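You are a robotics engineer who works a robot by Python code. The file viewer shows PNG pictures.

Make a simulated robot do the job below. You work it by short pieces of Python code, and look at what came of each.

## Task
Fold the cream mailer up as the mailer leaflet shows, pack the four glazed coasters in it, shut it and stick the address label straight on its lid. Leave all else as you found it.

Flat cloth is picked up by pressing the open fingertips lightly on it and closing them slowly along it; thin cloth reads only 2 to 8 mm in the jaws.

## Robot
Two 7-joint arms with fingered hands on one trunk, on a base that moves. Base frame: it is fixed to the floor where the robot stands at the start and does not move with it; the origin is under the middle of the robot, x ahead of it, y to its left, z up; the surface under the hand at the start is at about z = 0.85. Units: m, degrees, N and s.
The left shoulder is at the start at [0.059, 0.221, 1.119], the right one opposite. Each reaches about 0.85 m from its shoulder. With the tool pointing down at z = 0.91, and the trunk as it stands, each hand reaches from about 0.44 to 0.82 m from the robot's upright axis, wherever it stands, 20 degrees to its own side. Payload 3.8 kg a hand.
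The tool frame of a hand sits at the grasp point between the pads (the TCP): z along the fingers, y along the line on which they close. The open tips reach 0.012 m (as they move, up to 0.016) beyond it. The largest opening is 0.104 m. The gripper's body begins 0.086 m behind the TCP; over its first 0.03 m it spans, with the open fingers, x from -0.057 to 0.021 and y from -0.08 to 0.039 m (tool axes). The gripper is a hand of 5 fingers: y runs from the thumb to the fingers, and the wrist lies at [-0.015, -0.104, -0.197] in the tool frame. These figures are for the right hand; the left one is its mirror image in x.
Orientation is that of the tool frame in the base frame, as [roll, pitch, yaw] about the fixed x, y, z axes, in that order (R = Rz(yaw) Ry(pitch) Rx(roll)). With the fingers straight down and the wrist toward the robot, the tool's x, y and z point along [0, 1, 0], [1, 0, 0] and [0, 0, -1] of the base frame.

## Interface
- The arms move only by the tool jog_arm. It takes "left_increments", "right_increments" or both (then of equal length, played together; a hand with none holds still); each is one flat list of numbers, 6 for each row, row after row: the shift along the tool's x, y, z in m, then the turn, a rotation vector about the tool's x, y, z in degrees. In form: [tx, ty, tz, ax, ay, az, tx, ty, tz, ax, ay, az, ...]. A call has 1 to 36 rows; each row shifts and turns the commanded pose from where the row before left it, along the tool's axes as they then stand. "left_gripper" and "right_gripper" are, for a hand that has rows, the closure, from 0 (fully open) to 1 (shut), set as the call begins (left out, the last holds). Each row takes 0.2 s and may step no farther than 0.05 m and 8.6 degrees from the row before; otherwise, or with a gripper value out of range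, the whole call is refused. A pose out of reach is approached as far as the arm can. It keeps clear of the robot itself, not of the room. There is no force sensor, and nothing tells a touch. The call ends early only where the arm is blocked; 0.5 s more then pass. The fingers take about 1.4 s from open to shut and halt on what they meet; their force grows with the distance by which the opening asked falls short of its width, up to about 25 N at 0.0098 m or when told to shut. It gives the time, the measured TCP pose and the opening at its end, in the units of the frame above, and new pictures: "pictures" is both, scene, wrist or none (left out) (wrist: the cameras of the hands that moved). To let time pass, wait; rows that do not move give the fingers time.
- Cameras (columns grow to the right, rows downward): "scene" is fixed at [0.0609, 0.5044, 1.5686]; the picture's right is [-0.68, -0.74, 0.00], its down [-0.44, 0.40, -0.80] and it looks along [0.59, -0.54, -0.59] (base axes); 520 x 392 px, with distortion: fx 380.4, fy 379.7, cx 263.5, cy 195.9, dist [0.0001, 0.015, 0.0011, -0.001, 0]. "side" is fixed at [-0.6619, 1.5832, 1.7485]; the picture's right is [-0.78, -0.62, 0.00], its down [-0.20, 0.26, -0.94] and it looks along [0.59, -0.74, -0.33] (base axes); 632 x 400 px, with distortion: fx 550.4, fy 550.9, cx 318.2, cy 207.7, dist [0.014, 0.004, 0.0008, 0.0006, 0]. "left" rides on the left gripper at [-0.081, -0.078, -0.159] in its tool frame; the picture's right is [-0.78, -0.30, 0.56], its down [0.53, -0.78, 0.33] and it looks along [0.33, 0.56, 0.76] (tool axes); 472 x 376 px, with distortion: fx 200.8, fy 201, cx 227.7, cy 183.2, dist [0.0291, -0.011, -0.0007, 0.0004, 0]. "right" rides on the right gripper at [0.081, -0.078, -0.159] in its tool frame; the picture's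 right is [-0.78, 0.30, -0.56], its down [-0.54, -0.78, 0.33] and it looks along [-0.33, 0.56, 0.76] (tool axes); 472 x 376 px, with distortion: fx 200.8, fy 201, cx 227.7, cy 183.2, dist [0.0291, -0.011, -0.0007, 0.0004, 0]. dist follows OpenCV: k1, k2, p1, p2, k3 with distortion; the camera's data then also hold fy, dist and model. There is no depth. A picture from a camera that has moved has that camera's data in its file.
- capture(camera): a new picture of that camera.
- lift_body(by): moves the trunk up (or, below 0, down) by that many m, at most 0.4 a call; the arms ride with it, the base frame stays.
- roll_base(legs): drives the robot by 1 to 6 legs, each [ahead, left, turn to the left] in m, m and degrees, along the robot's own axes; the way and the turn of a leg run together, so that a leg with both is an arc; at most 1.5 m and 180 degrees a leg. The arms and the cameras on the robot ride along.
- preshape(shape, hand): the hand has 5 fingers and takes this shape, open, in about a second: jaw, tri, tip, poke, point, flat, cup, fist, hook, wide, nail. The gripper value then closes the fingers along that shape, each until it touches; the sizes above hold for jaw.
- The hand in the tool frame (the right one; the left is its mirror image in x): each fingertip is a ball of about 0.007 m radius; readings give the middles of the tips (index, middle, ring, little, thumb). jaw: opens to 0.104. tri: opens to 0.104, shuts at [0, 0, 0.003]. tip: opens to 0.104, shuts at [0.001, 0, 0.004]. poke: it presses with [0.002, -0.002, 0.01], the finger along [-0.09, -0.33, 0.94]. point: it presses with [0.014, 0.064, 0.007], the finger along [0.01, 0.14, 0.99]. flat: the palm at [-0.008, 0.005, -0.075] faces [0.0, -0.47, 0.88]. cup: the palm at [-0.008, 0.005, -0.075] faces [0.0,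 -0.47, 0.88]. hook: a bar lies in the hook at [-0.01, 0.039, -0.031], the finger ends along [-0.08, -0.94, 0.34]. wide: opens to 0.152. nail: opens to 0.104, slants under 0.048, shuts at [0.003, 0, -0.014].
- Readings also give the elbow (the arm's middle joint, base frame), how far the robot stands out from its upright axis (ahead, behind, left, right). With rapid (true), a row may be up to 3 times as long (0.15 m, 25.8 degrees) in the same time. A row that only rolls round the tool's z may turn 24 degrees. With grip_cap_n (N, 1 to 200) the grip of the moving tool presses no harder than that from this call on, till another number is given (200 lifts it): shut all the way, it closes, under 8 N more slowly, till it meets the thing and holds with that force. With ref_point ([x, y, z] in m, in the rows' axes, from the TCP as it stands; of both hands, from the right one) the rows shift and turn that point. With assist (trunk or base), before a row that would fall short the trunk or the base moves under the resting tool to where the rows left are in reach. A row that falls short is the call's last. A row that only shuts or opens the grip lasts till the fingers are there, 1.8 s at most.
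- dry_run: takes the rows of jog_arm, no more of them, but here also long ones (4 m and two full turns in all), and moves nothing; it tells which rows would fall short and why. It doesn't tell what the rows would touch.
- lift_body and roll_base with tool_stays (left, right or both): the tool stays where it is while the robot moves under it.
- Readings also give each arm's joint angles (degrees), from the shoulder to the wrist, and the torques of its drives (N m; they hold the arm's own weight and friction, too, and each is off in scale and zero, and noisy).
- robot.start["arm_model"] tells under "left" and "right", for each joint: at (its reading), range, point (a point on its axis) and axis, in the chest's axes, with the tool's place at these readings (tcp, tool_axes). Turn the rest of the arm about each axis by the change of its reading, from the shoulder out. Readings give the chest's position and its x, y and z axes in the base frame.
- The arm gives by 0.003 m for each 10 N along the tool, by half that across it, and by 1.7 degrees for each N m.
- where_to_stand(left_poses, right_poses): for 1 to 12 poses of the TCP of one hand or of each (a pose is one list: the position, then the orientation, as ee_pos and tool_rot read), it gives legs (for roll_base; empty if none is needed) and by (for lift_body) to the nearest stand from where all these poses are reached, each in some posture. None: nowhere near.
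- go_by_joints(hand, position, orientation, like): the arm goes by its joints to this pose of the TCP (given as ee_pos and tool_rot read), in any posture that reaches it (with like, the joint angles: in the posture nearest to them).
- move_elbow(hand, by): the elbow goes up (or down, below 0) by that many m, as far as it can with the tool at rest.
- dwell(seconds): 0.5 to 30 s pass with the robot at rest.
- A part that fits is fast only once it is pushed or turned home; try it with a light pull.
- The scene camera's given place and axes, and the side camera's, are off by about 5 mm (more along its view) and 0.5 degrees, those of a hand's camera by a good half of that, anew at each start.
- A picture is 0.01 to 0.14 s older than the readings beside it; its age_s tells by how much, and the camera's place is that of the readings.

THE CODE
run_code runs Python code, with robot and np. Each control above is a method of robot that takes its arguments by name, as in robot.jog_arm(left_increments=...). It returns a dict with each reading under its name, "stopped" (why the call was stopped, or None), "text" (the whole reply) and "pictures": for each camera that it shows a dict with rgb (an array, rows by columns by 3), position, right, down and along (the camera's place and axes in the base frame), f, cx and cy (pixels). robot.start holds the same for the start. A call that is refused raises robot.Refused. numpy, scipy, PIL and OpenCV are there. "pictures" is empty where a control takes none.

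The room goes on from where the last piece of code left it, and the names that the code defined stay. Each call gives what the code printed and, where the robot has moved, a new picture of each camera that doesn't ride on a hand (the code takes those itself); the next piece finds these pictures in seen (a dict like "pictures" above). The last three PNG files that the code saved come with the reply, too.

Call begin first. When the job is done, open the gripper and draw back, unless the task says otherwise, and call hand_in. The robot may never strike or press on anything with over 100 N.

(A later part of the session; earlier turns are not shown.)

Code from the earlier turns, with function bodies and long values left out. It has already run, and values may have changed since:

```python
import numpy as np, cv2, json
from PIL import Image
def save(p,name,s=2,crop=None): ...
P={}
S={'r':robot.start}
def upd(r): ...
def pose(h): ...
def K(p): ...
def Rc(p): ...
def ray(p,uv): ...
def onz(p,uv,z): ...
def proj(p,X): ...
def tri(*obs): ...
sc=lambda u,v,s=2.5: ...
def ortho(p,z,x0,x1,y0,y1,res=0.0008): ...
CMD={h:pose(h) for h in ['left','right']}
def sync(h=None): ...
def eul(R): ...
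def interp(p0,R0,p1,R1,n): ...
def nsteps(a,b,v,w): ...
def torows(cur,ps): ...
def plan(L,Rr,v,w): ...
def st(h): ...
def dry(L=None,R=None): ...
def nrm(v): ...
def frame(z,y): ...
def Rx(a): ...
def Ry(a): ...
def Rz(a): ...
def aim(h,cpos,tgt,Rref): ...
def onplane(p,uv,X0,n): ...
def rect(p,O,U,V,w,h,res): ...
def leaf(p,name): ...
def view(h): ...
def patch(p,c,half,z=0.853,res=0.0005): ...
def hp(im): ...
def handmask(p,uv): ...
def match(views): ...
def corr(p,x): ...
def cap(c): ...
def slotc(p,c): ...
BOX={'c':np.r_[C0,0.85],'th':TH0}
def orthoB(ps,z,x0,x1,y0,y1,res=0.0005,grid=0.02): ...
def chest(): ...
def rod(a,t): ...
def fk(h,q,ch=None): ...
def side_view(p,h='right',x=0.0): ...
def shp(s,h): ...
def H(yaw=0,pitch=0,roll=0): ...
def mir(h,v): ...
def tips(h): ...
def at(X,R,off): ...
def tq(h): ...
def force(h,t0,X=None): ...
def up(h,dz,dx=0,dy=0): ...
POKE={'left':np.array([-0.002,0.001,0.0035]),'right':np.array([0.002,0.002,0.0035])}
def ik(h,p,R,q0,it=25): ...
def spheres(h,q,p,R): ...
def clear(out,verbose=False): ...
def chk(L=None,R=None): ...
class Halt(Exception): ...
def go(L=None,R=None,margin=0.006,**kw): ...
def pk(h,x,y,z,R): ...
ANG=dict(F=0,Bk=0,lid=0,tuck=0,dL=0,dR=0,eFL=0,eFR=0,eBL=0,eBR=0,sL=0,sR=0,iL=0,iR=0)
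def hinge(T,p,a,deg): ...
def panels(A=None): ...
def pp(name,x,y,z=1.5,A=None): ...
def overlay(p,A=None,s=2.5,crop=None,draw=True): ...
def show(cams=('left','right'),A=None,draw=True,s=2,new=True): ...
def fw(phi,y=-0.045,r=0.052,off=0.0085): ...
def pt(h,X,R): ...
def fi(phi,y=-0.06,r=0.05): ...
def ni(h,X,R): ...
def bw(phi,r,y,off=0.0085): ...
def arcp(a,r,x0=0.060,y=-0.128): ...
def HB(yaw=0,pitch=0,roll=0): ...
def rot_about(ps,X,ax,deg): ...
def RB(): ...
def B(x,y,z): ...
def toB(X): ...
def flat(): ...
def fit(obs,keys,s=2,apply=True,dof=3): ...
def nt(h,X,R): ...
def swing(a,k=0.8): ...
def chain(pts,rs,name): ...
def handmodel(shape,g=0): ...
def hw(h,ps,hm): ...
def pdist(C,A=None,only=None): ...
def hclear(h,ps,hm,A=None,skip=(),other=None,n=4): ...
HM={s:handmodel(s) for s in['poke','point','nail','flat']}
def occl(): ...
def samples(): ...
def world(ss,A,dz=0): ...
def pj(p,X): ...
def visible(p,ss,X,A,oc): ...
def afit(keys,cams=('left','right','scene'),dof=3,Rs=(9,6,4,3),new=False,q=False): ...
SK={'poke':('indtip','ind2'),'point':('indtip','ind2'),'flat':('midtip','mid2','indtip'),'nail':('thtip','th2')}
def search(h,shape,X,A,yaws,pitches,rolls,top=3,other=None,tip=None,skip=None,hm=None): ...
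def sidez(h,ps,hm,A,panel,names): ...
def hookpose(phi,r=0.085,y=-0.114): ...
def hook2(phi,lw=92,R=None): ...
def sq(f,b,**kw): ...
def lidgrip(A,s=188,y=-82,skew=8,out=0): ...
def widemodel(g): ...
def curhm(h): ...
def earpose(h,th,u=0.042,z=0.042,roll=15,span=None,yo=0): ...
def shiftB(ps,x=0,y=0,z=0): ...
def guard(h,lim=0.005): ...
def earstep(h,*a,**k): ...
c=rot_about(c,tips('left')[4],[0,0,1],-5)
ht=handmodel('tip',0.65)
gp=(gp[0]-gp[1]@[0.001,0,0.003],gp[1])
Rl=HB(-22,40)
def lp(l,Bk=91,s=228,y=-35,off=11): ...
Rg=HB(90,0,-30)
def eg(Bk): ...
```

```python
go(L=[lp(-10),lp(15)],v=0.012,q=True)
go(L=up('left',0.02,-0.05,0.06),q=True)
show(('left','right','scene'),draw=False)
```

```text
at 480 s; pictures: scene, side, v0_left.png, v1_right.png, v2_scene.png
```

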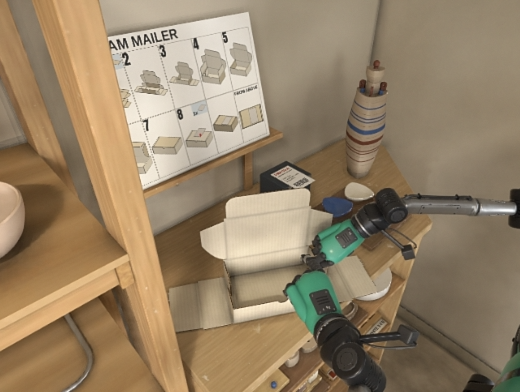

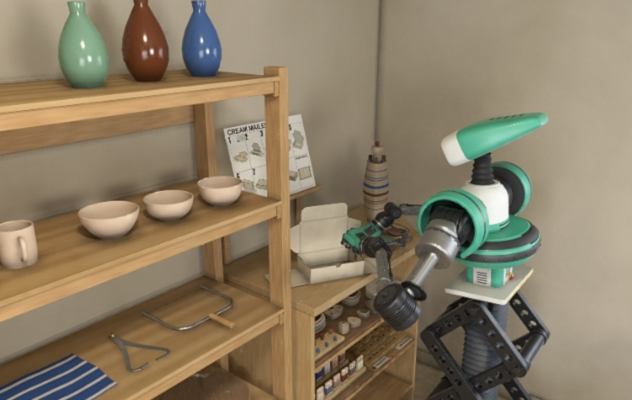

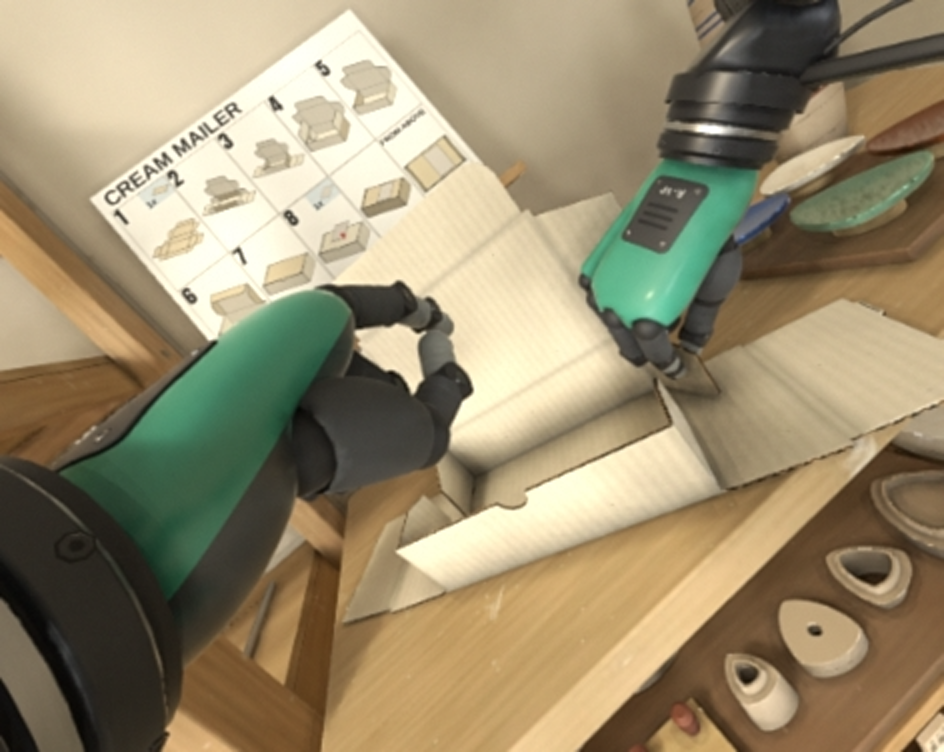

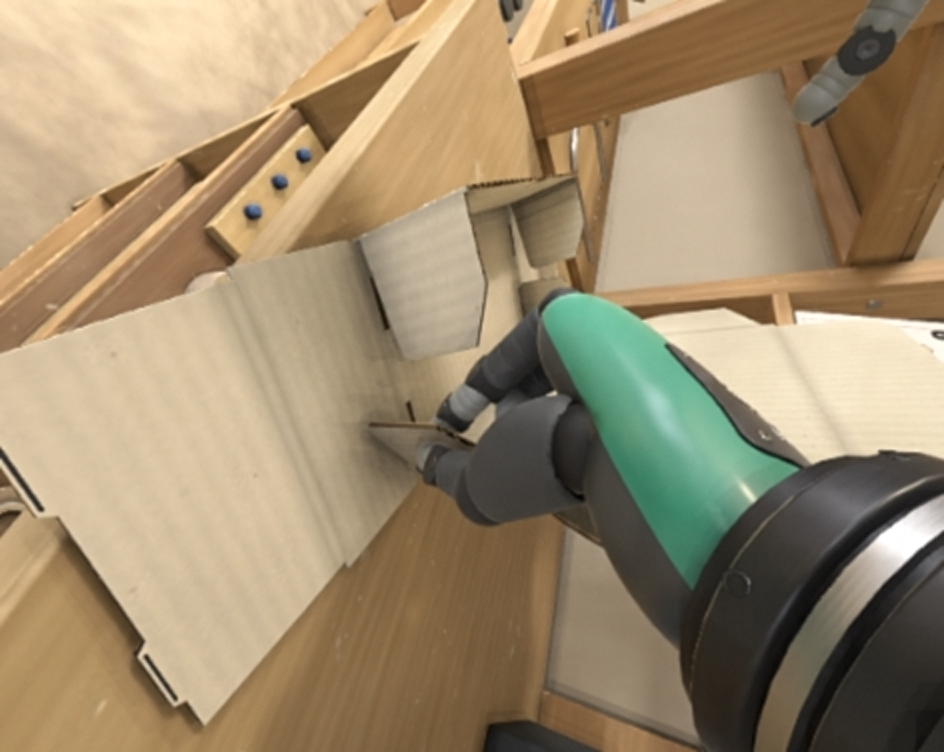

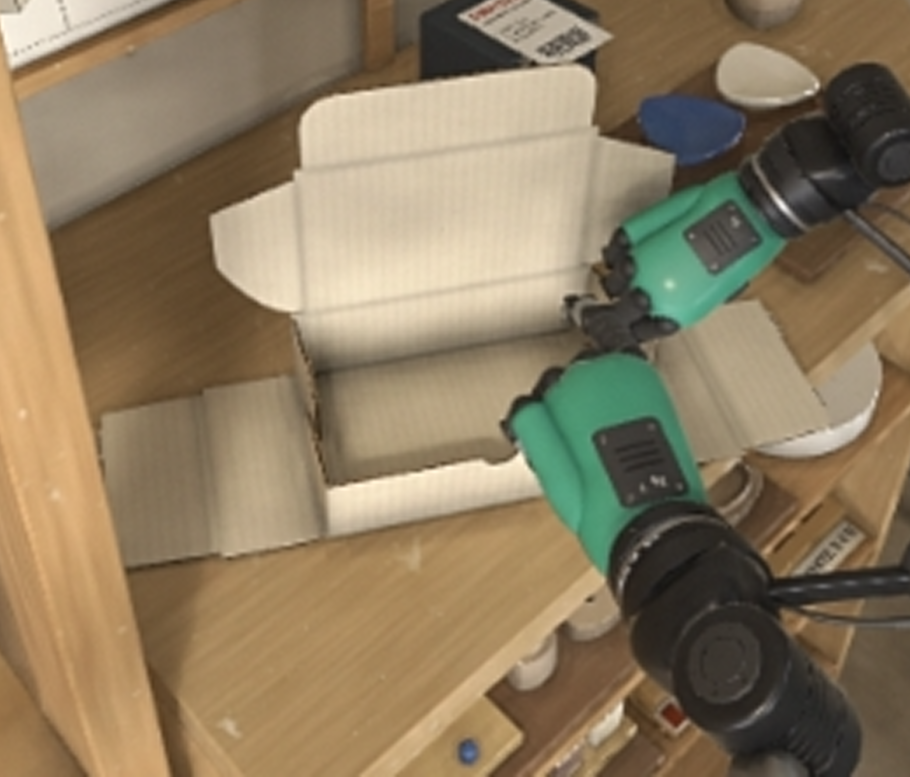

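```python
BOX['c'][:2]=[0.48,0.07];BOX['th']=-33;ANG.update(F=80,Bk=90,lid=-5,eBR=60)
fit([('scene','iL',61,239,103,414),('scene','iR',61,-239,757,301),('scene','iR',-61,-239,830,424),('scene','dL',232,150,209,215),('scene','dR',232,-150,674,154),('scene','F',-128,105,329,487),('scene','lid',128,96,299,313),('left','F',-128,105,396,551),('left','F',-128,-105,671,426),('left','iL',-61,239,343,623),('right','iR',61,-239,204,724),('right','eBR',71,-167,369,425)],['F','Bk','lid','eBR'])
afit(['F','Bk','lid','dL','dR','eFR','eBR','eFL','eBL'])
show(('left','right','scene'),new=False)
```

```text
{'c': array([0.4812, 0.0737, 0.85  ]), 'th': -29.604813514661107, 'tilt': array([0., 0.])} {'F': 77.0, 'Bk': 90.6, 'lid': 5.3, 'eBR': 57.6} res [-0.8 -0.2 -0.9 -1.5  0.1 -0.5  0.1 -0.3 -0.3  0.4 -0.4  0.2  1.3 -1.3 -0.5  0.2  0.7 -0.8 -0.3 -0.1 -0.2 -0.5 -0.4 -0.1]
c [0.4796 0.0742 0.85  ] th -29.4  {'F': 79.5, 'Bk': 95.0, 'lid': -2.9, 'dL': -6.5, 'dR': 10.0, 'eFR': 83.8, 'eBR': 54.4, 'eFL': 89.9, 'eBL': 93.5} n [139, 117, 141] med 0.48
at 480 s; pictures: v0_left.png, v1_right.png, v2_scene.png
```

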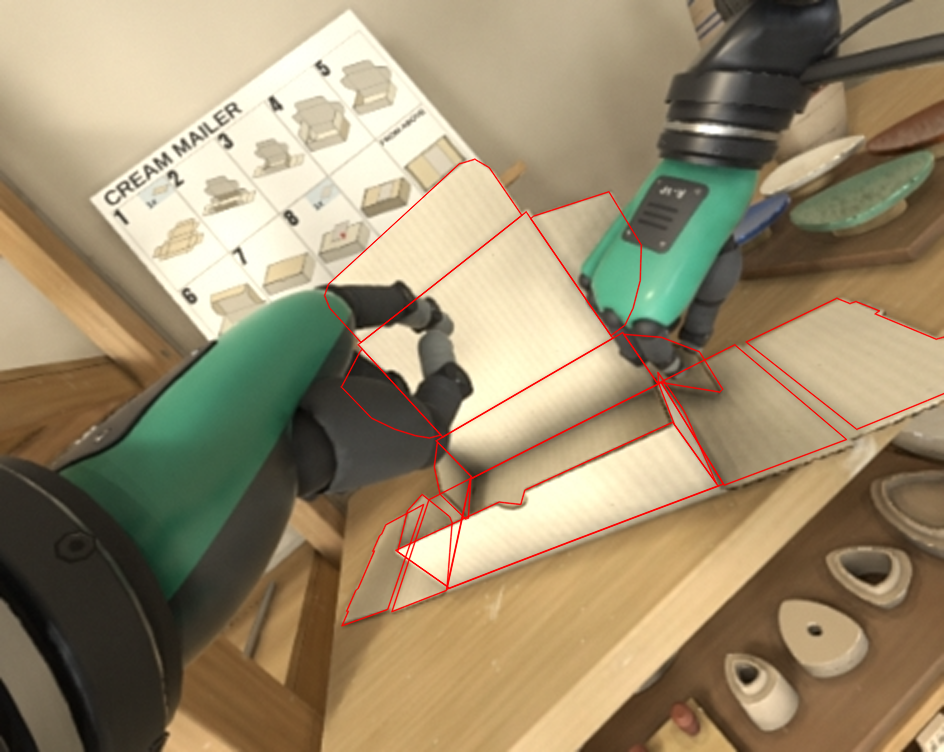

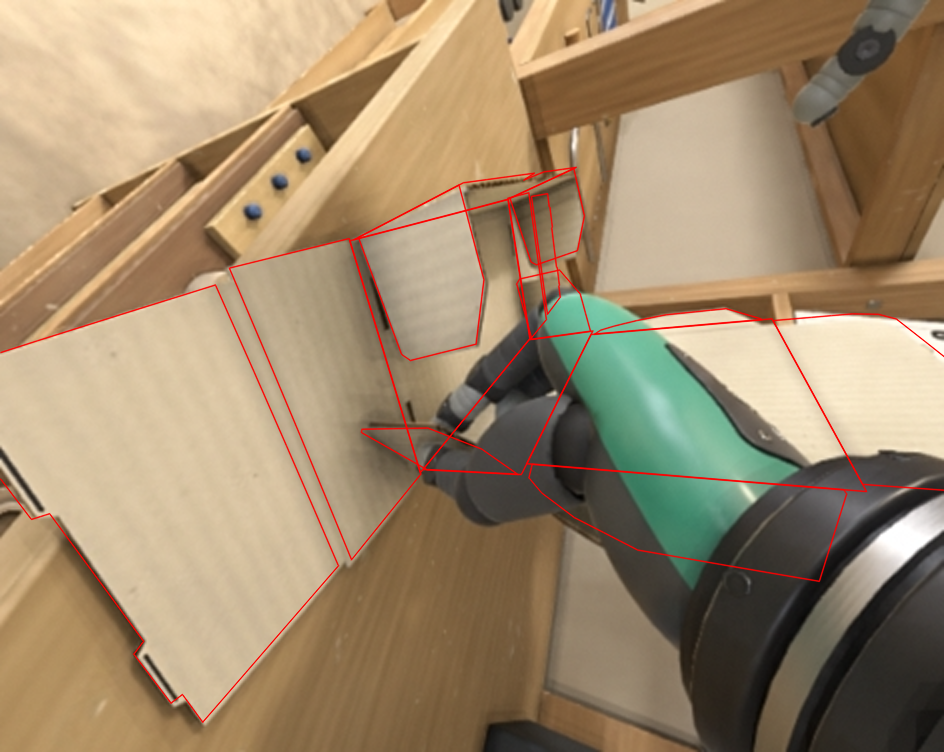

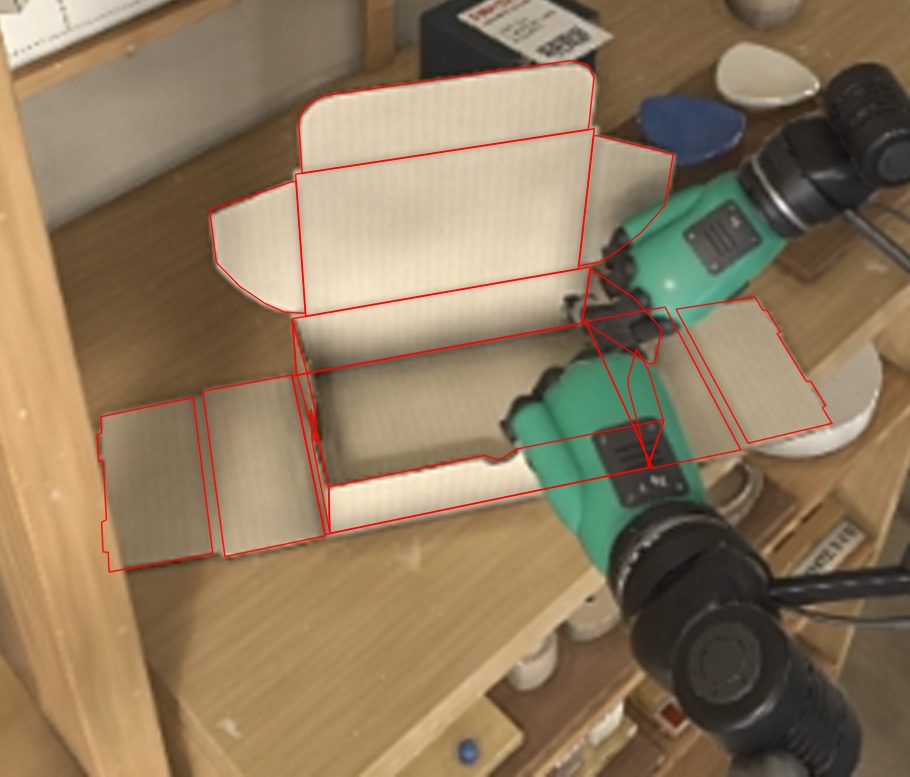

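```python
ANG.update(Bk=91,lid=3,dL=0,eBR=57)
print(toB(pose('right')[0]))
hR=('right',pose('right'),handmodel('tip',0.97))
def lp2(l,R,s=232,y=-113,off=11): return pt('left',pp('dR',s,y,off,dict(Bk=91,lid=l,dR=0)),R)
res=[]
for y in range(-50,21,10):
    for p in range(20,71,10):
        for r in range(-40,41,20):
            R=HB(y,p,r);c=min([hclear('left',lp2(l,R),HM['point'],dict(Bk=91,lid=min(l,3),dR=0),SK['point'],hR,1)[0] for l in(15,0,-25,-48)]);res.append((c,y,p,r))
res.sort(key=lambda t:-t[0][0])
for t in res[:6]: R=HB(*t[1:]);print(t,[np.round(ik('left',*lp2(l,R),S['r']['left_joint angles'],40)[0]) for l in(15,-48)],ik('left',*lp2(-48,R),S['r']['left_joint angles'],40)[1])
```

```text
[ 0.0259 -0.1236  0.0367]
((7.4, 'other palm', 'indtip'), -50, 20, 40) [array([ 91.,  50., -99., 110.,  78., -15., -38.]), array([ 117.,   16., -140.,   82.,   74.,   16.,   -3.])] 4.093010864907446e-05
((7.4, 'other palm', 'indtip'), -50, 30, 40) [array([ 106.,   46., -121.,  103.,   35.,   13.,   11.]), array([ 101.,   23., -123.,   74.,   37.,   22.,   18.])] 3.5042055953251324e-05
((7.4, 'other palm', 'indtip'), -50, 40, 40) [array([ 84.,  47., -98.,  94.,   2.,  24.,  32.]), array([  86.,   24., -104.,   62.,   12.,   35.,   29.])] 0.0001424627592176828
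((7.4, 'other palm', 'indtip'), -40, 20, 20) [array([ 73.,  48., -75., 109.,  77., -34., -24.]), array([ 80.,  29., -82.,  81.,  90., -30., -39.])] 0.00028990933078400905
((7.4, 'other palm', 'indtip'), -40, 20, 40) [array([ 68.,  50., -74., 117.,  45., -32., -14.]), array([ 79.,  32., -85.,  91.,  53., -23., -19.])] 9.04938360102022e-05
((7.4, 'other palm', 'indtip'), -40, 30, 0) [array([ 71.,  48., -77.,  99., 119., -29., -50.]), array([ 68.,  24., -66.,  67., 114., -40., -58.])] 1.4902961804272517e-06
at 480 s; pictures: none, as the robot has not moved
```

```python
Rl=HB(-35,30,5)
def lp3(l,y=-113,s=238): return lp2(l,Rl,s,y)
pl=[shiftB(lp3(22,-50),0,0,0.01),lp3(11,-60),lp3(10),lp3(0),lp3(-12),lp3(-25)]
for ps,l in zip(pl,(3,3,3,0,-12,-25)):print(hclear('left',ps,HM['point'],dict(lid=l,dR=5),(),hR,3))
go(R=up('right',-0.002),q=True)
go(L=pl[:3],v=0.015,q=True);go(L=pl[3:],v=0.006,q=True)
ANG.update(lid=-20,dR=0);afit(['F','Bk','lid','dR'],new=True)
show(('left','scene'),new=False)
```

```text
[(35.6, 'lid', 'indtip'), (38.9, 'tuck', 'indtip'), (46.2, 'other lit0', 'indtip')]
[(16.2, 'lid', 'indtip'), (23.9, 'tuck', 'indtip'), (35.7, 'dR', 'indtip')]
[(12.8, 'dR', 'indtip'), (17.1, 'other palm', 'indtip'), (20.3, 'lid', 'indtip')]
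[(-0.5, 'dR', 'indtip'), (10.7, 'lid', 'ind2'), (15.7, 'tuck', 'lit1')]
[(-0.5, 'dR', 'indtip'), (11.1, 'lid', 'ind2'), (18.1, 'tuck', 'ind2')]
[(-0.5, 'dR', 'indtip'), (11.4, 'lid', 'ind2'), (19.9, 'tuck', 'ind2')]
c [0.4801 0.0717 0.85  ] th -29.9  {'F': 77.9, 'Bk': 91.0, 'lid': -25.9, 'dR': 7.2} n [22, 101, 160] med 0.55
at 487 s; pictures: scene, side, v0_left.png, v1_scene.png
```

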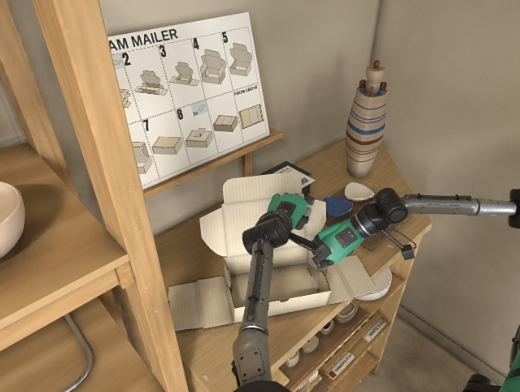

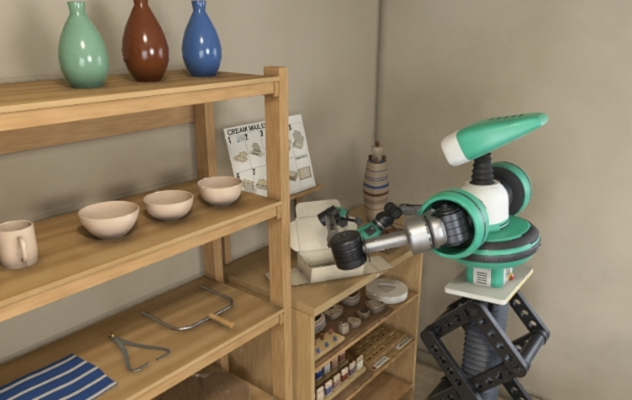

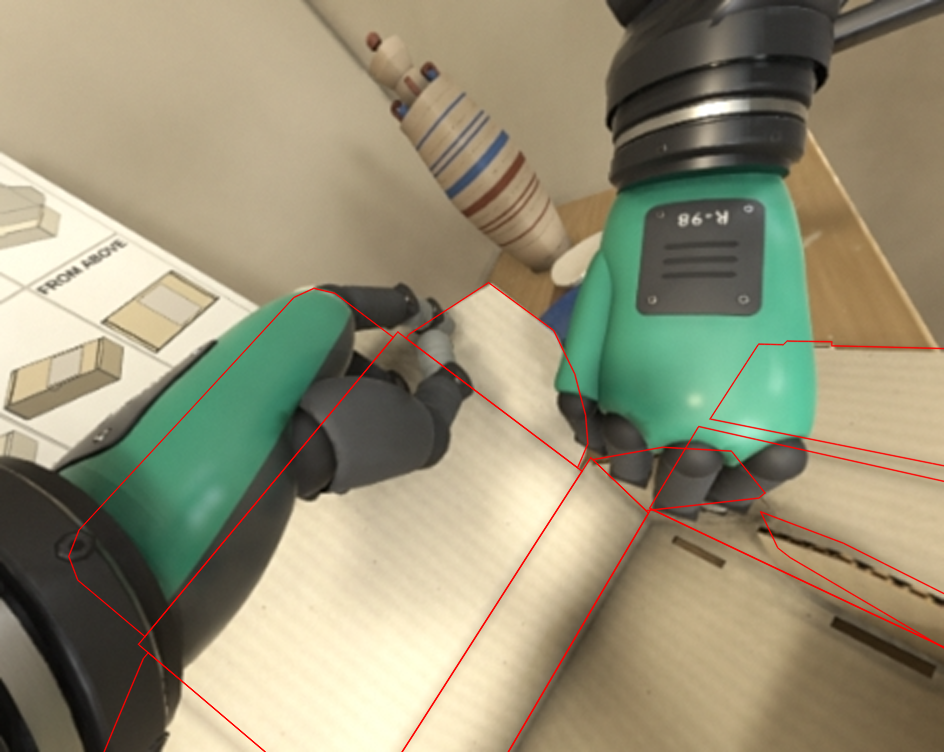

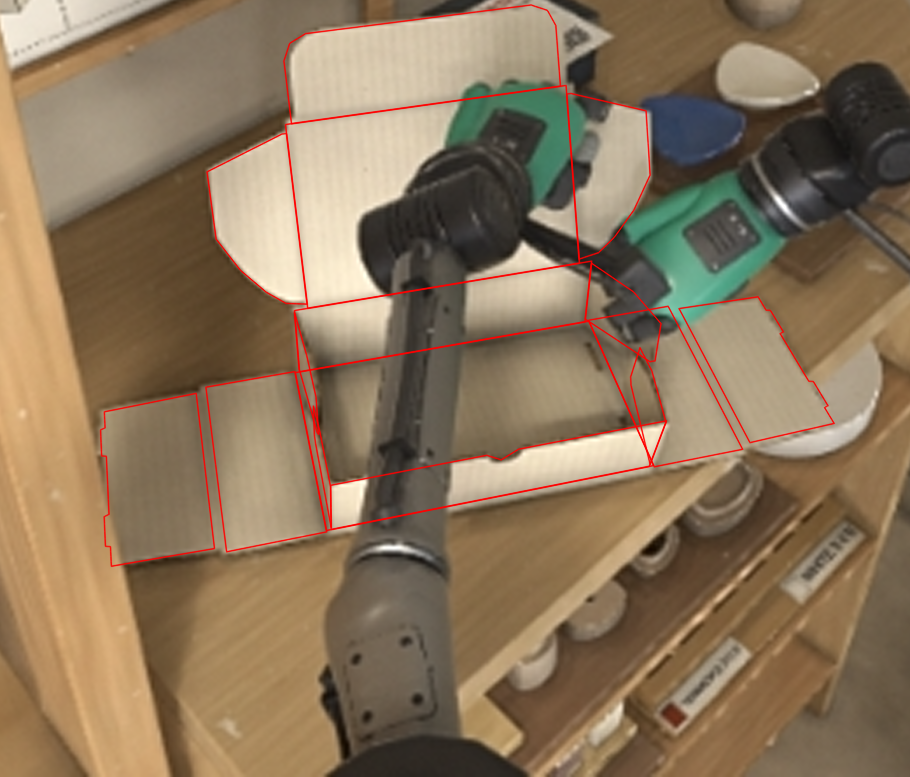

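```python
for l in(-36,-46):print(hclear('left',lp3(l,-113,234),HM['point'],dict(lid=l,dR=5),(),hR,3))
go(L=[lp3(-36,-113,234),lp3(-46,-113,234)],v=0.006,q=True)
ANG.update(lid=-46);afit(['F','Bk','lid','dR'],new=True)
upd(robot.dwell(seconds=6))
go(L=[lp3(-25),lp3(-5)],v=0.01,q=True)
go(L=shiftB(lp3(0,-30),-0.04,0,0.01),q=True)
ANG.update(lid=-27);afit(['F','Bk','lid','dR'],new=True)
show(('left','scene'),new=False)
```

```text
[(-0.5, 'dR', 'indtip'), (11.6, 'lid', 'ind2'), (23.5, 'tuck', 'ind2')]
[(-0.5, 'dR', 'indtip'), (11.5, 'lid', 'ind2'), (24.2, 'tuck', 'ind2')]
c [0.4808 0.071  0.85  ] th -30.2  {'F': 77.2, 'Bk': 88.5, 'lid': -36.9, 'dR': 2.6} n [11, 88, 168] med 0.51
c [0.477 0.074 0.85 ] th -28.9  {'F': 78.4, 'Bk': 92.6, 'lid': -28.3, 'dR': 8.7} n [121, 103, 124] med 0.49
at 498 s; pictures: scene, side, v0_left.png, v1_scene.png
```

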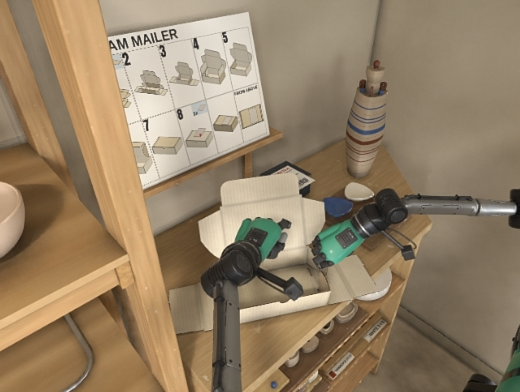

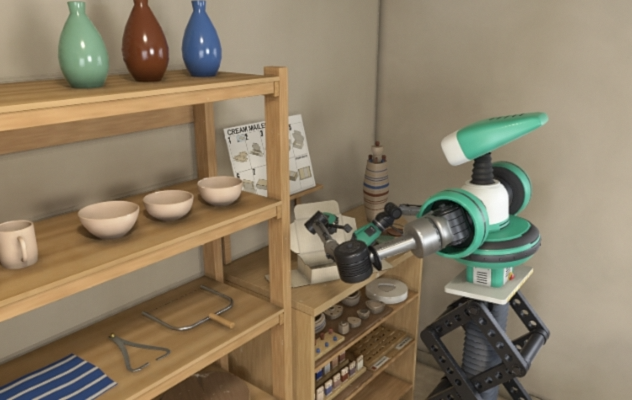

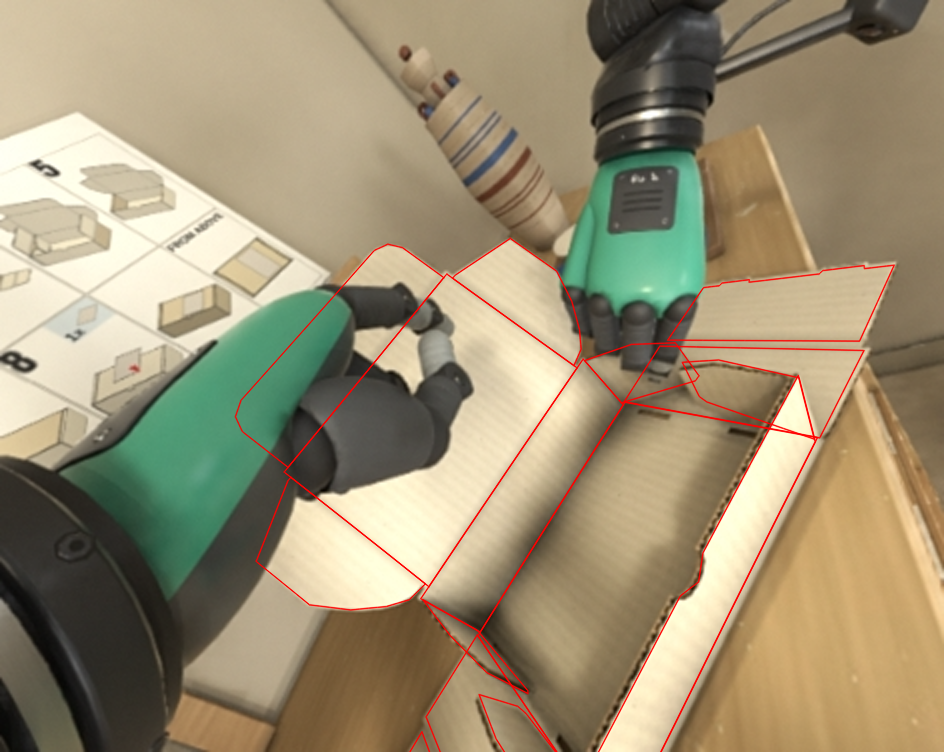

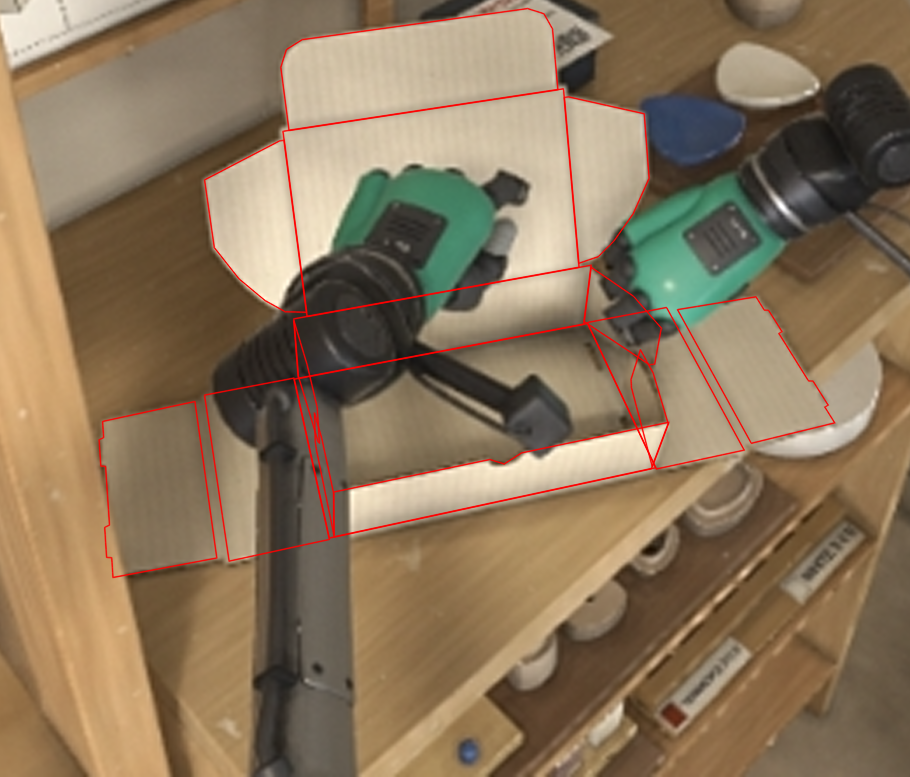

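```python
go(gr=0.7,q=True);go(R=shiftB(CMD['right'],-0.01,-0.01,0.06),v=0.012,q=True)
go(L=(B(-0.075,0.045,0.15),HB(-10,8)),R=(B(-0.01,-0.15,0.12),HB(20,0,10)),q=True)
shp('jaw','left');go(gl=0.6,q=True);shp('wide','right');go(gr=0.55,q=True)
ANG.update(eBR=70,Bk=85);afit(['F','Bk','lid','dR','dL','eFR','eBR','eFL','eBL'],new=True)
def vise(F,y=42,r=38,h='left'):
    sk=-9 if h=='left' else 9
    return at(pp('F',-66-r,y,1.5,dict(F=F)),HB(sk,90-F+2),[0,-0.003,0.003])
print(hclear('left',vise(ANG['F']),handmodel('jaw',.6)));chk(L=[shiftB(vise(ANG['F']),0,0,.05),vise(ANG['F'])])
show(('left','right'),new=False)
```

```text
c [0.4752 0.0755 0.85  ] th -29.1  {'F': 78.8, 'Bk': 91.1, 'lid': -27.8, 'dR': 5.5, 'dL': 1.6, 'eFR': 87.8, 'eBR': 67.4, 'eFL': 89.0, 'eBL': 92.8} n [164, 136, 135] med 0.31
[(15.3, 'F', 'thtip'), (16.3, 'eFL', 'lit2'), (26.6, 'table', 'thtip'), (35.0, 'floor', 'indtip')]
{} {'left': array([ 74.,  62., -90., 111.,  56., -28.,  22.])}
at 511 s; pictures: scene, side, v0_left.png, v1_right.png
```

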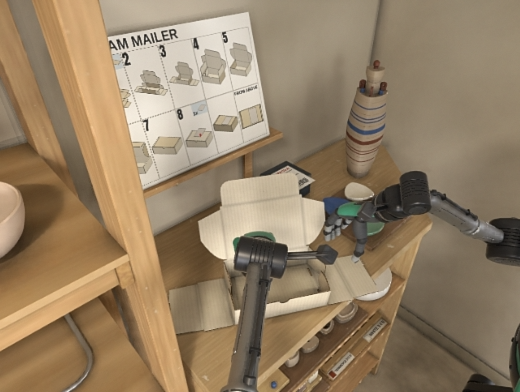

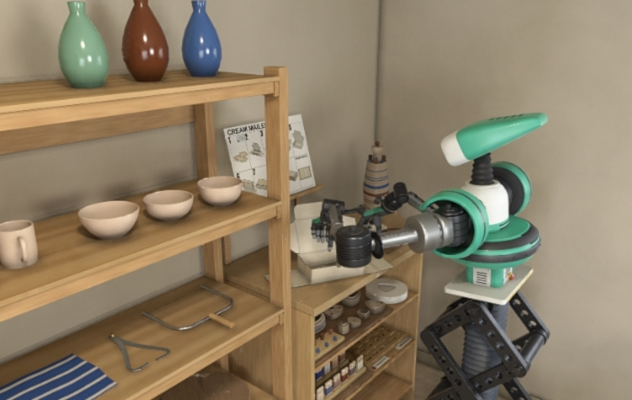

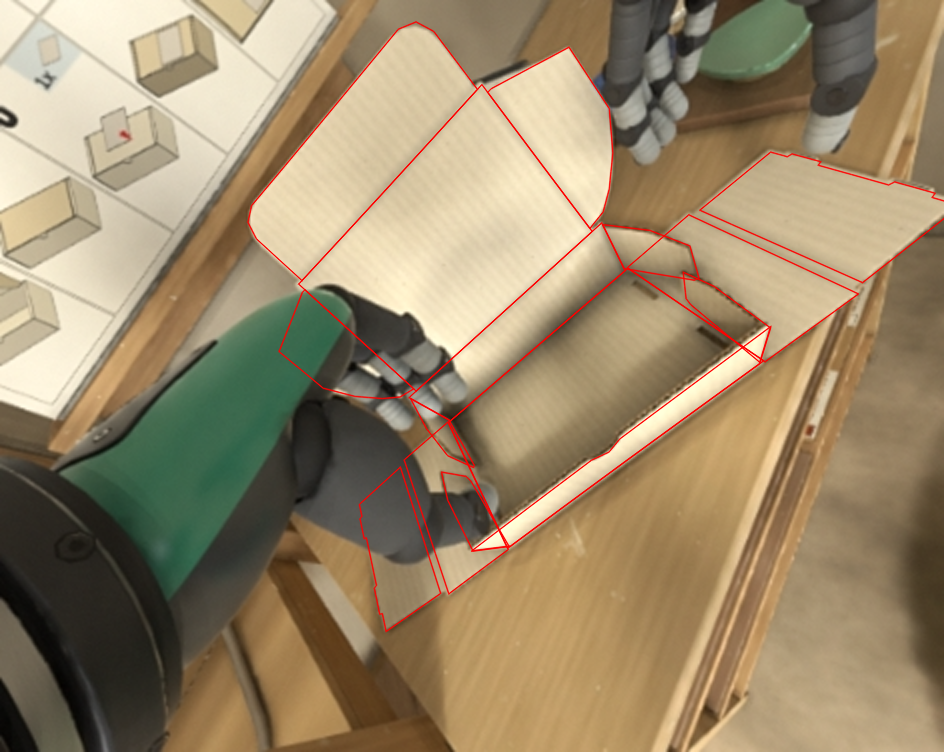

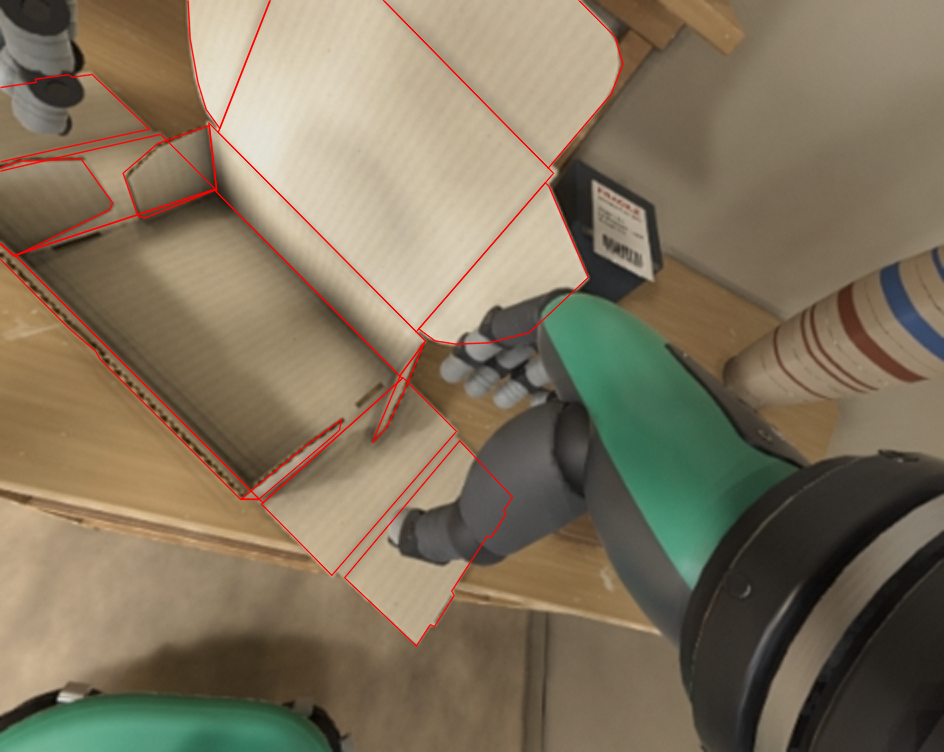

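```python
F0=ANG['F']
go(L=shiftB(vise(F0),0,0,.05),q=True);go(L=vise(F0),v=0.01,q=True);guard('left')
go(gl=1,cap=20,q=True);upd(robot.dwell(seconds=0.5))
go(L=shiftB(vise(91),0,0,-0.001),v=0.003,w=3)
ANG['F']=90;afit(['F','Bk','lid','eFR','eBR'],new=True)
shp('poke','right')
Re=HB(60,18,10)
def ebr(th,z=0.036,u=0.044):
    t=np.radians(th);return at(B(0.066-u*np.sin(t)+0.0085*np.cos(t),-0.105-u*np.cos(t)-0.0085*np.sin(t),z),Re,POKE['right'])
hL=('left',pose('left'),handmodel('jaw',.95))
for th in(50,70,90,115):print(th,hclear('right',ebr(th),HM['poke'],dict(eBR=max(th,67)),(),hL))
```

```text
left p [0.4405 0.1424 0.8931] err mm [-0.4  0.3  1.6] rot err [ 0.3 -0.1 -0.2] w 0.0001 q [80.3, 53.9, -91.1, 104.3, 68.3, -42.9, 16.0] elb [0.134, 0.4451, 1.1537]
c [0.4728 0.073  0.85  ] th -31.2  {'F': 87.3, 'Bk': 90.2, 'lid': -27.4, 'eFR': 89.0, 'eBR': 68.6} n [71, 119, 122] med 0.35
50 [(4.5, 'dR', 'ring0'), (9.7, 'eBR', 'ind2'), (22.4, 'Bk', 'mid1'), (26.0, 'sR', 'indtip')]
70 [(-3.1, 'eBR', 'ind1'), (1.3, 'dR', 'lit0'), (14.8, 'Bk', 'mid1'), (21.6, 'lid', 'mid1')]
90 [(-5.5, 'dR', 'lit0'), (-4.7, 'eBR', 'ind1'), (10.5, 'Bk', 'ring1'), (14.5, 'lid', 'mid1')]
115 [(-9.5, 'dR', 'lit1'), (-6.2, 'eBR', 'ind1'), (0.9, 'lid', 'ring1'), (4.0, 'Bk', 'ring1')]
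at 519 s; pictures: scene, side
```

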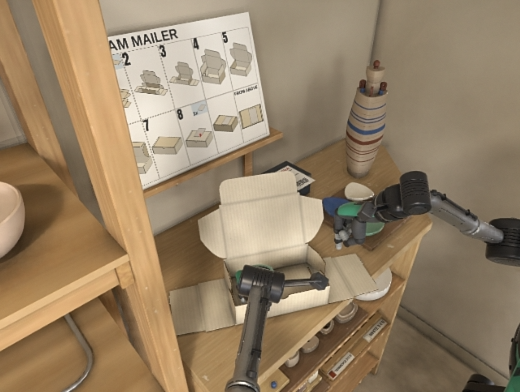

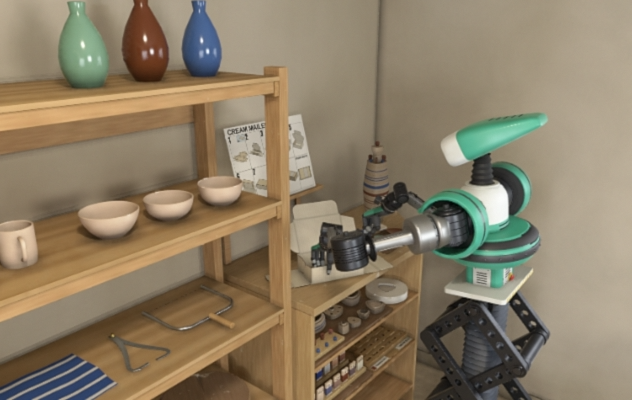

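```python
shp('point','right')
Re=HB(55,22,0)
def ebr(th,z=0.034,u=0.046):
    t=np.radians(th);return pt('right',B(0.066-u*np.sin(t)+0.0085*np.cos(t),-0.105-u*np.cos(t)-0.0085*np.sin(t),z),Re)
ok=True
for th in(52,70,90,115):
    c=hclear('right',ebr(th),HM['point'],dict(eBR=max(th,67)),SK['point'],hL);print(th,c);ok&=c[0][0]>1
if ok:
    go(R=shiftB(ebr(52),-0.005,-0.01,0.05),q=True);go(R=ebr(52),v=0.01,q=True)
    go(R=[ebr(t) for t in(65,80,95,108,119)],v=0.005,q=True);guard('right')
    ANG['eBR']=114;afit(['F','Bk','lid','eFR','eBR'],new=True)
    upd(robot.dwell(seconds=4))
    go(R=[ebr(95),ebr(70),shiftB(ebr(70),-0.02,-0.03,0.03)],v=0.01,q=True)
    ANG['eBR']=90;afit(['F','Bk','lid','eFR','eBR'],new=True)
    show(('left','right'),new=False)
```

```text
52 [(20.0, 'eBR', 'ind1'), (28.1, 'iR', 'mid2'), (31.1, 'table', 'mid2'), (33.9, 'sR', 'th2')]
70 [(9.0, 'eBR', 'ind1'), (28.1, 'iR', 'mid2'), (30.6, 'sR', 'th2'), (31.1, 'table', 'mid2')]
90 [(12.8, 'eBR', 'ind1'), (18.2, 'eFR', 'ind1'), (28.1, 'iR', 'mid2'), (30.1, 'sR', 'th2')]
115 [(7.6, 'eFR', 'ind1'), (15.0, 'eBR', 'ind1'), (28.1, 'sR', 'mid2'), (29.5, 'iR', 'mid2')]
c [0.4787 0.0774 0.85  ] th -26.8  {'F': 90.0, 'Bk': 83.5, 'lid': -24.5, 'eFR': 85.1, 'eBR': 103.9} n [70, 125, 121] med 0.40
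c [0.4777 0.0751 0.85  ] th -27.0  {'F': 88.6, 'Bk': 84.8, 'lid': -25.9, 'eFR': 87.3, 'eBR': 83.0} n [79, 154, 124] med 0.46
at 534 s; pictures: scene, side, v0_left.png, v1_right.png
```

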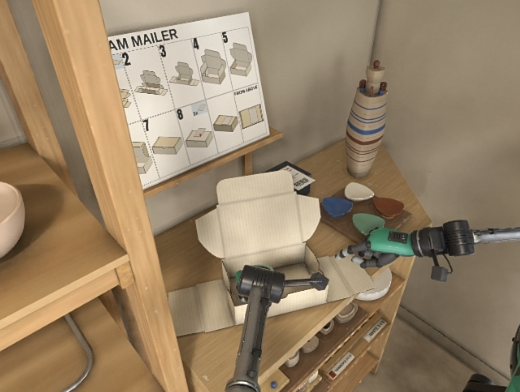

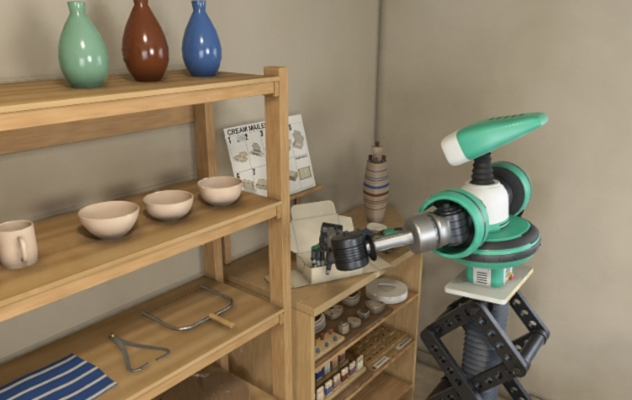

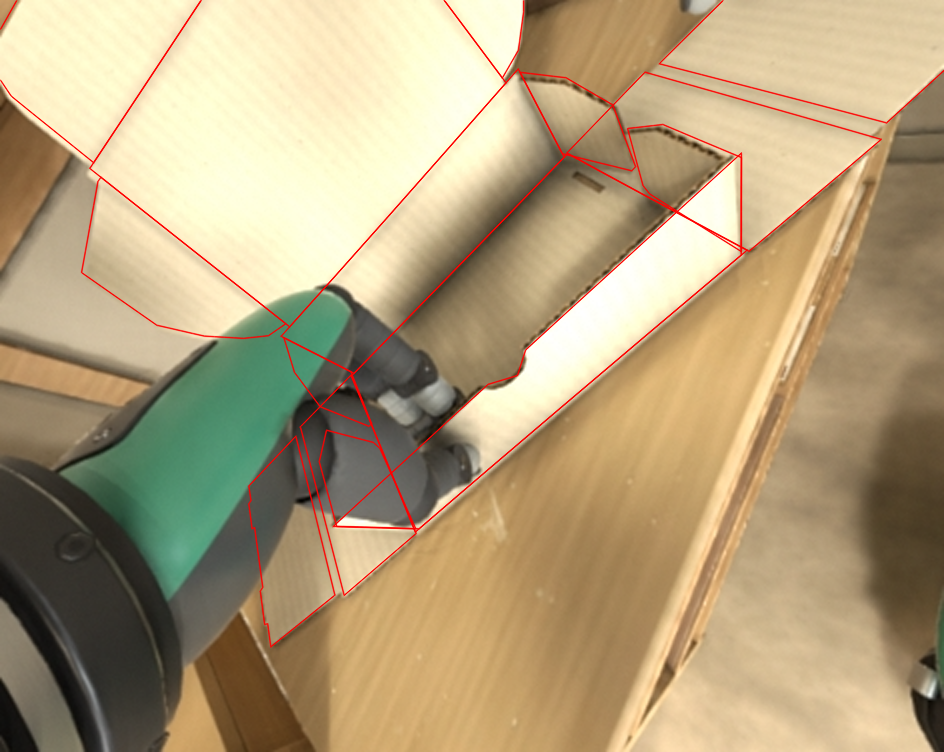

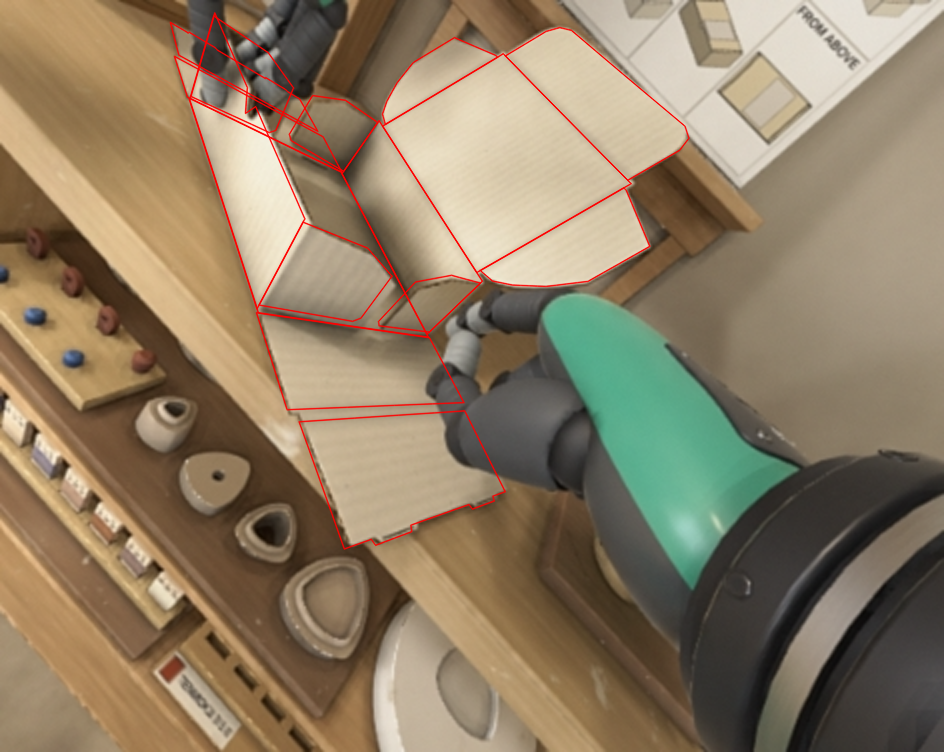

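```python
go(R=[ebr(70),ebr(85),ebr(100),ebr(112),ebr(122)],v=0.006,q=True);guard('right')
ANG['eBR']=114;afit(['F','Bk','lid','eFR','eBR'],new=True)
upd(robot.dwell(seconds=3))
go(R=[ebr(95),ebr(70),shiftB(ebr(70),-0.04,-0.05,0.06)],v=0.012,q=True)
go(L=up('left',0.0,-0.016,0),v=0.005,q=True);BOX['c'][0]-=0.016
shp('nail','right');go(gr=0.58,q=True)
ANG['eBR']=90;afit(['F','Bk','lid','eFR','eBR'],new=True)
def sA(s,i): return dict(sR=s,iR=i)
def hk(s,i,pitch,r=226,x=-44,off=-7.5): return nt('right',pp('iR',x,-r,off,sA(s,i)),HB(90,pitch))
print(pp('iR',-44,-226),pp('iR',-61,-239))
hL=('left',pose('left'),handmodel('jaw',.95))
A1=[(3,2,32),(12,9,32),(25,18,32),(45,23,30),(65,24,27),(88,25,22),(90,50,18),(90,75,12)]
for s_,i,p_ in A1:print(s_,i,hclear('right',hk(s_,i,p_),HM['nail'],sA(s_,i),('thtip',),hL,3))
ent=[nt('right',B(-0.044,-0.258,0.06),HB(90,32)),nt('right',B(-0.044,-0.258,-0.012),HB(90,32)),nt('right',B(-0.044,-0.228,-0.012),HB(90,32))]
for ps in ent:print(hclear('right',ps,HM['nail'],None,(),hL,3))
pr=ent+[hk(*a) for a in A1];chk(R=pr);dry(R=pr);
```

```text
c [0.4788 0.0765 0.85  ] th -26.0  {'F': 88.8, 'Bk': 84.3, 'lid': -25.7, 'eFR': 88.5, 'eBR': 112.0} n [73, 118, 124] med 0.45
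c [0.4577 0.0719 0.85  ] th -30.6  {'F': 89.4, 'Bk': 85.4, 'lid': -26.3, 'eFR': 80.3, 'eBR': 84.4} n [76, 158, 137] med 0.27
[ 0.3049 -0.1003  0.8515] [ 0.2836 -0.1028  0.8515]
3 2 [(2.3, 'iR', 'th1'), (18.2, 'sR', 'indtip'), (27.1, 'table', 'indtip')]
12 9 [(4.6, 'iR', 'th2'), (33.1, 'sR', 'indtip'), (40.6, 'table', 'th2')]
25 18 [(6.4, 'iR', 'th2'), (49.2, 'eFR', 'ind2'), (52.3, 'sR', 'indtip')]
45 23 [(7.1, 'iR', 'th2'), (50.8, 'sR', 'th2'), (57.6, 'eFR', 'indtip')]
65 24 [(6.9, 'iR', 'th2'), (48.4, 'sR', 'th2'), (58.0, 'eFR', 'th2')]
88 25 [(5.8, 'iR', 'th2'), (42.4, 'sR', 'th2'), (45.5, 'eFR', 'th2')]
90 50 [(3.6, 'iR', 'th2'), (19.3, 'other palm', 'ind1'), (33.5, 'sR', 'th2')]
90 75 [(-6.6, 'other palm', 'ind1'), (1.2, 'iR', 'th2'), (24.0, 'F', 'th2')]
[(50.8, 'iR', 'th2'), (74.9, 'table', 'thtip'), (88.0, 'sR', 'indtip')]
[(6.8, 'iR', 'mid2'), (22.0, 'table', 'lit2'), (30.6, 'sR', 'ind2')]
[(4.2, 'iR', 'th1'), (10.1, 'sR', 'indtip'), (16.0, 'table', 'ring2')]
{} {'right': array([ 71.,  36., -80., 106.,  58., -43.,  16.])}
every row is in reach
right fingertips at the last pose, as now bent (base frame): [[0.416, 0.091, 0.952], [0.406, 0.053, 0.979], [0.417, 0.041, 0.986], [0.426, 0.033, 0.992], [0.388, 0.042, 0.94]]
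at 548 s; pictures: scene, side
```

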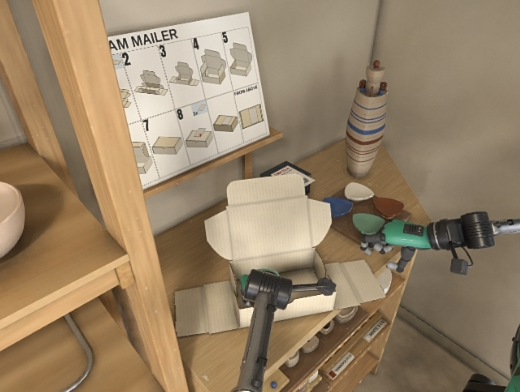

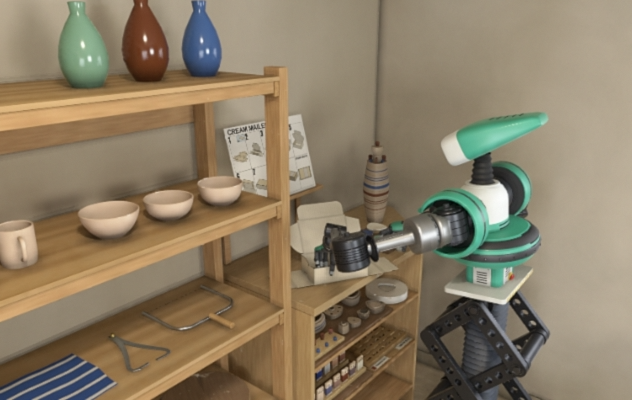

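```python
XH=-26
ent=[nt('right',B(XH/1e3,-0.26,0.06),HB(90,32)),nt('right',B(XH/1e3,-0.26,-0.012),HB(90,32)),nt('right',B(XH/1e3,-0.228,-0.012),HB(90,32))]
for ps in ent:print(hclear('right',ps,HM['nail'],None,(),hL,2))
go(R=ent[0],q=True)
Image.fromarray(overlay(cap('left'),None,2)).save('a.png')
go(R=ent[1:],v=0.01,q=True);guard('right')
go(R=[hk(*a,x=XH) for a in A1[:4]],v=0.008,q=True);guard('right')
ANG.update(sR=45,iR=22);afit(['F','Bk','sR','iR'],new=True)
show(('left','right'),new=False)
```

```text
[(51.6, 'iR', 'th2'), (64.9, 'table', 'th2')]
[(7.2, 'iR', 'mid2'), (16.4, 'table', 'ring2')]
[(4.2, 'iR', 'th1'), (10.1, 'sR', 'indtip')]
c [0.4639 0.0741 0.85  ] th -26.7  {'F': 88.2, 'Bk': 86.8, 'sR': 44.5, 'iR': 16.9} n [78, 77, 133] med 0.49
at 558 s; pictures: scene, side, a.png, v0_left.png, v1_right.png
```

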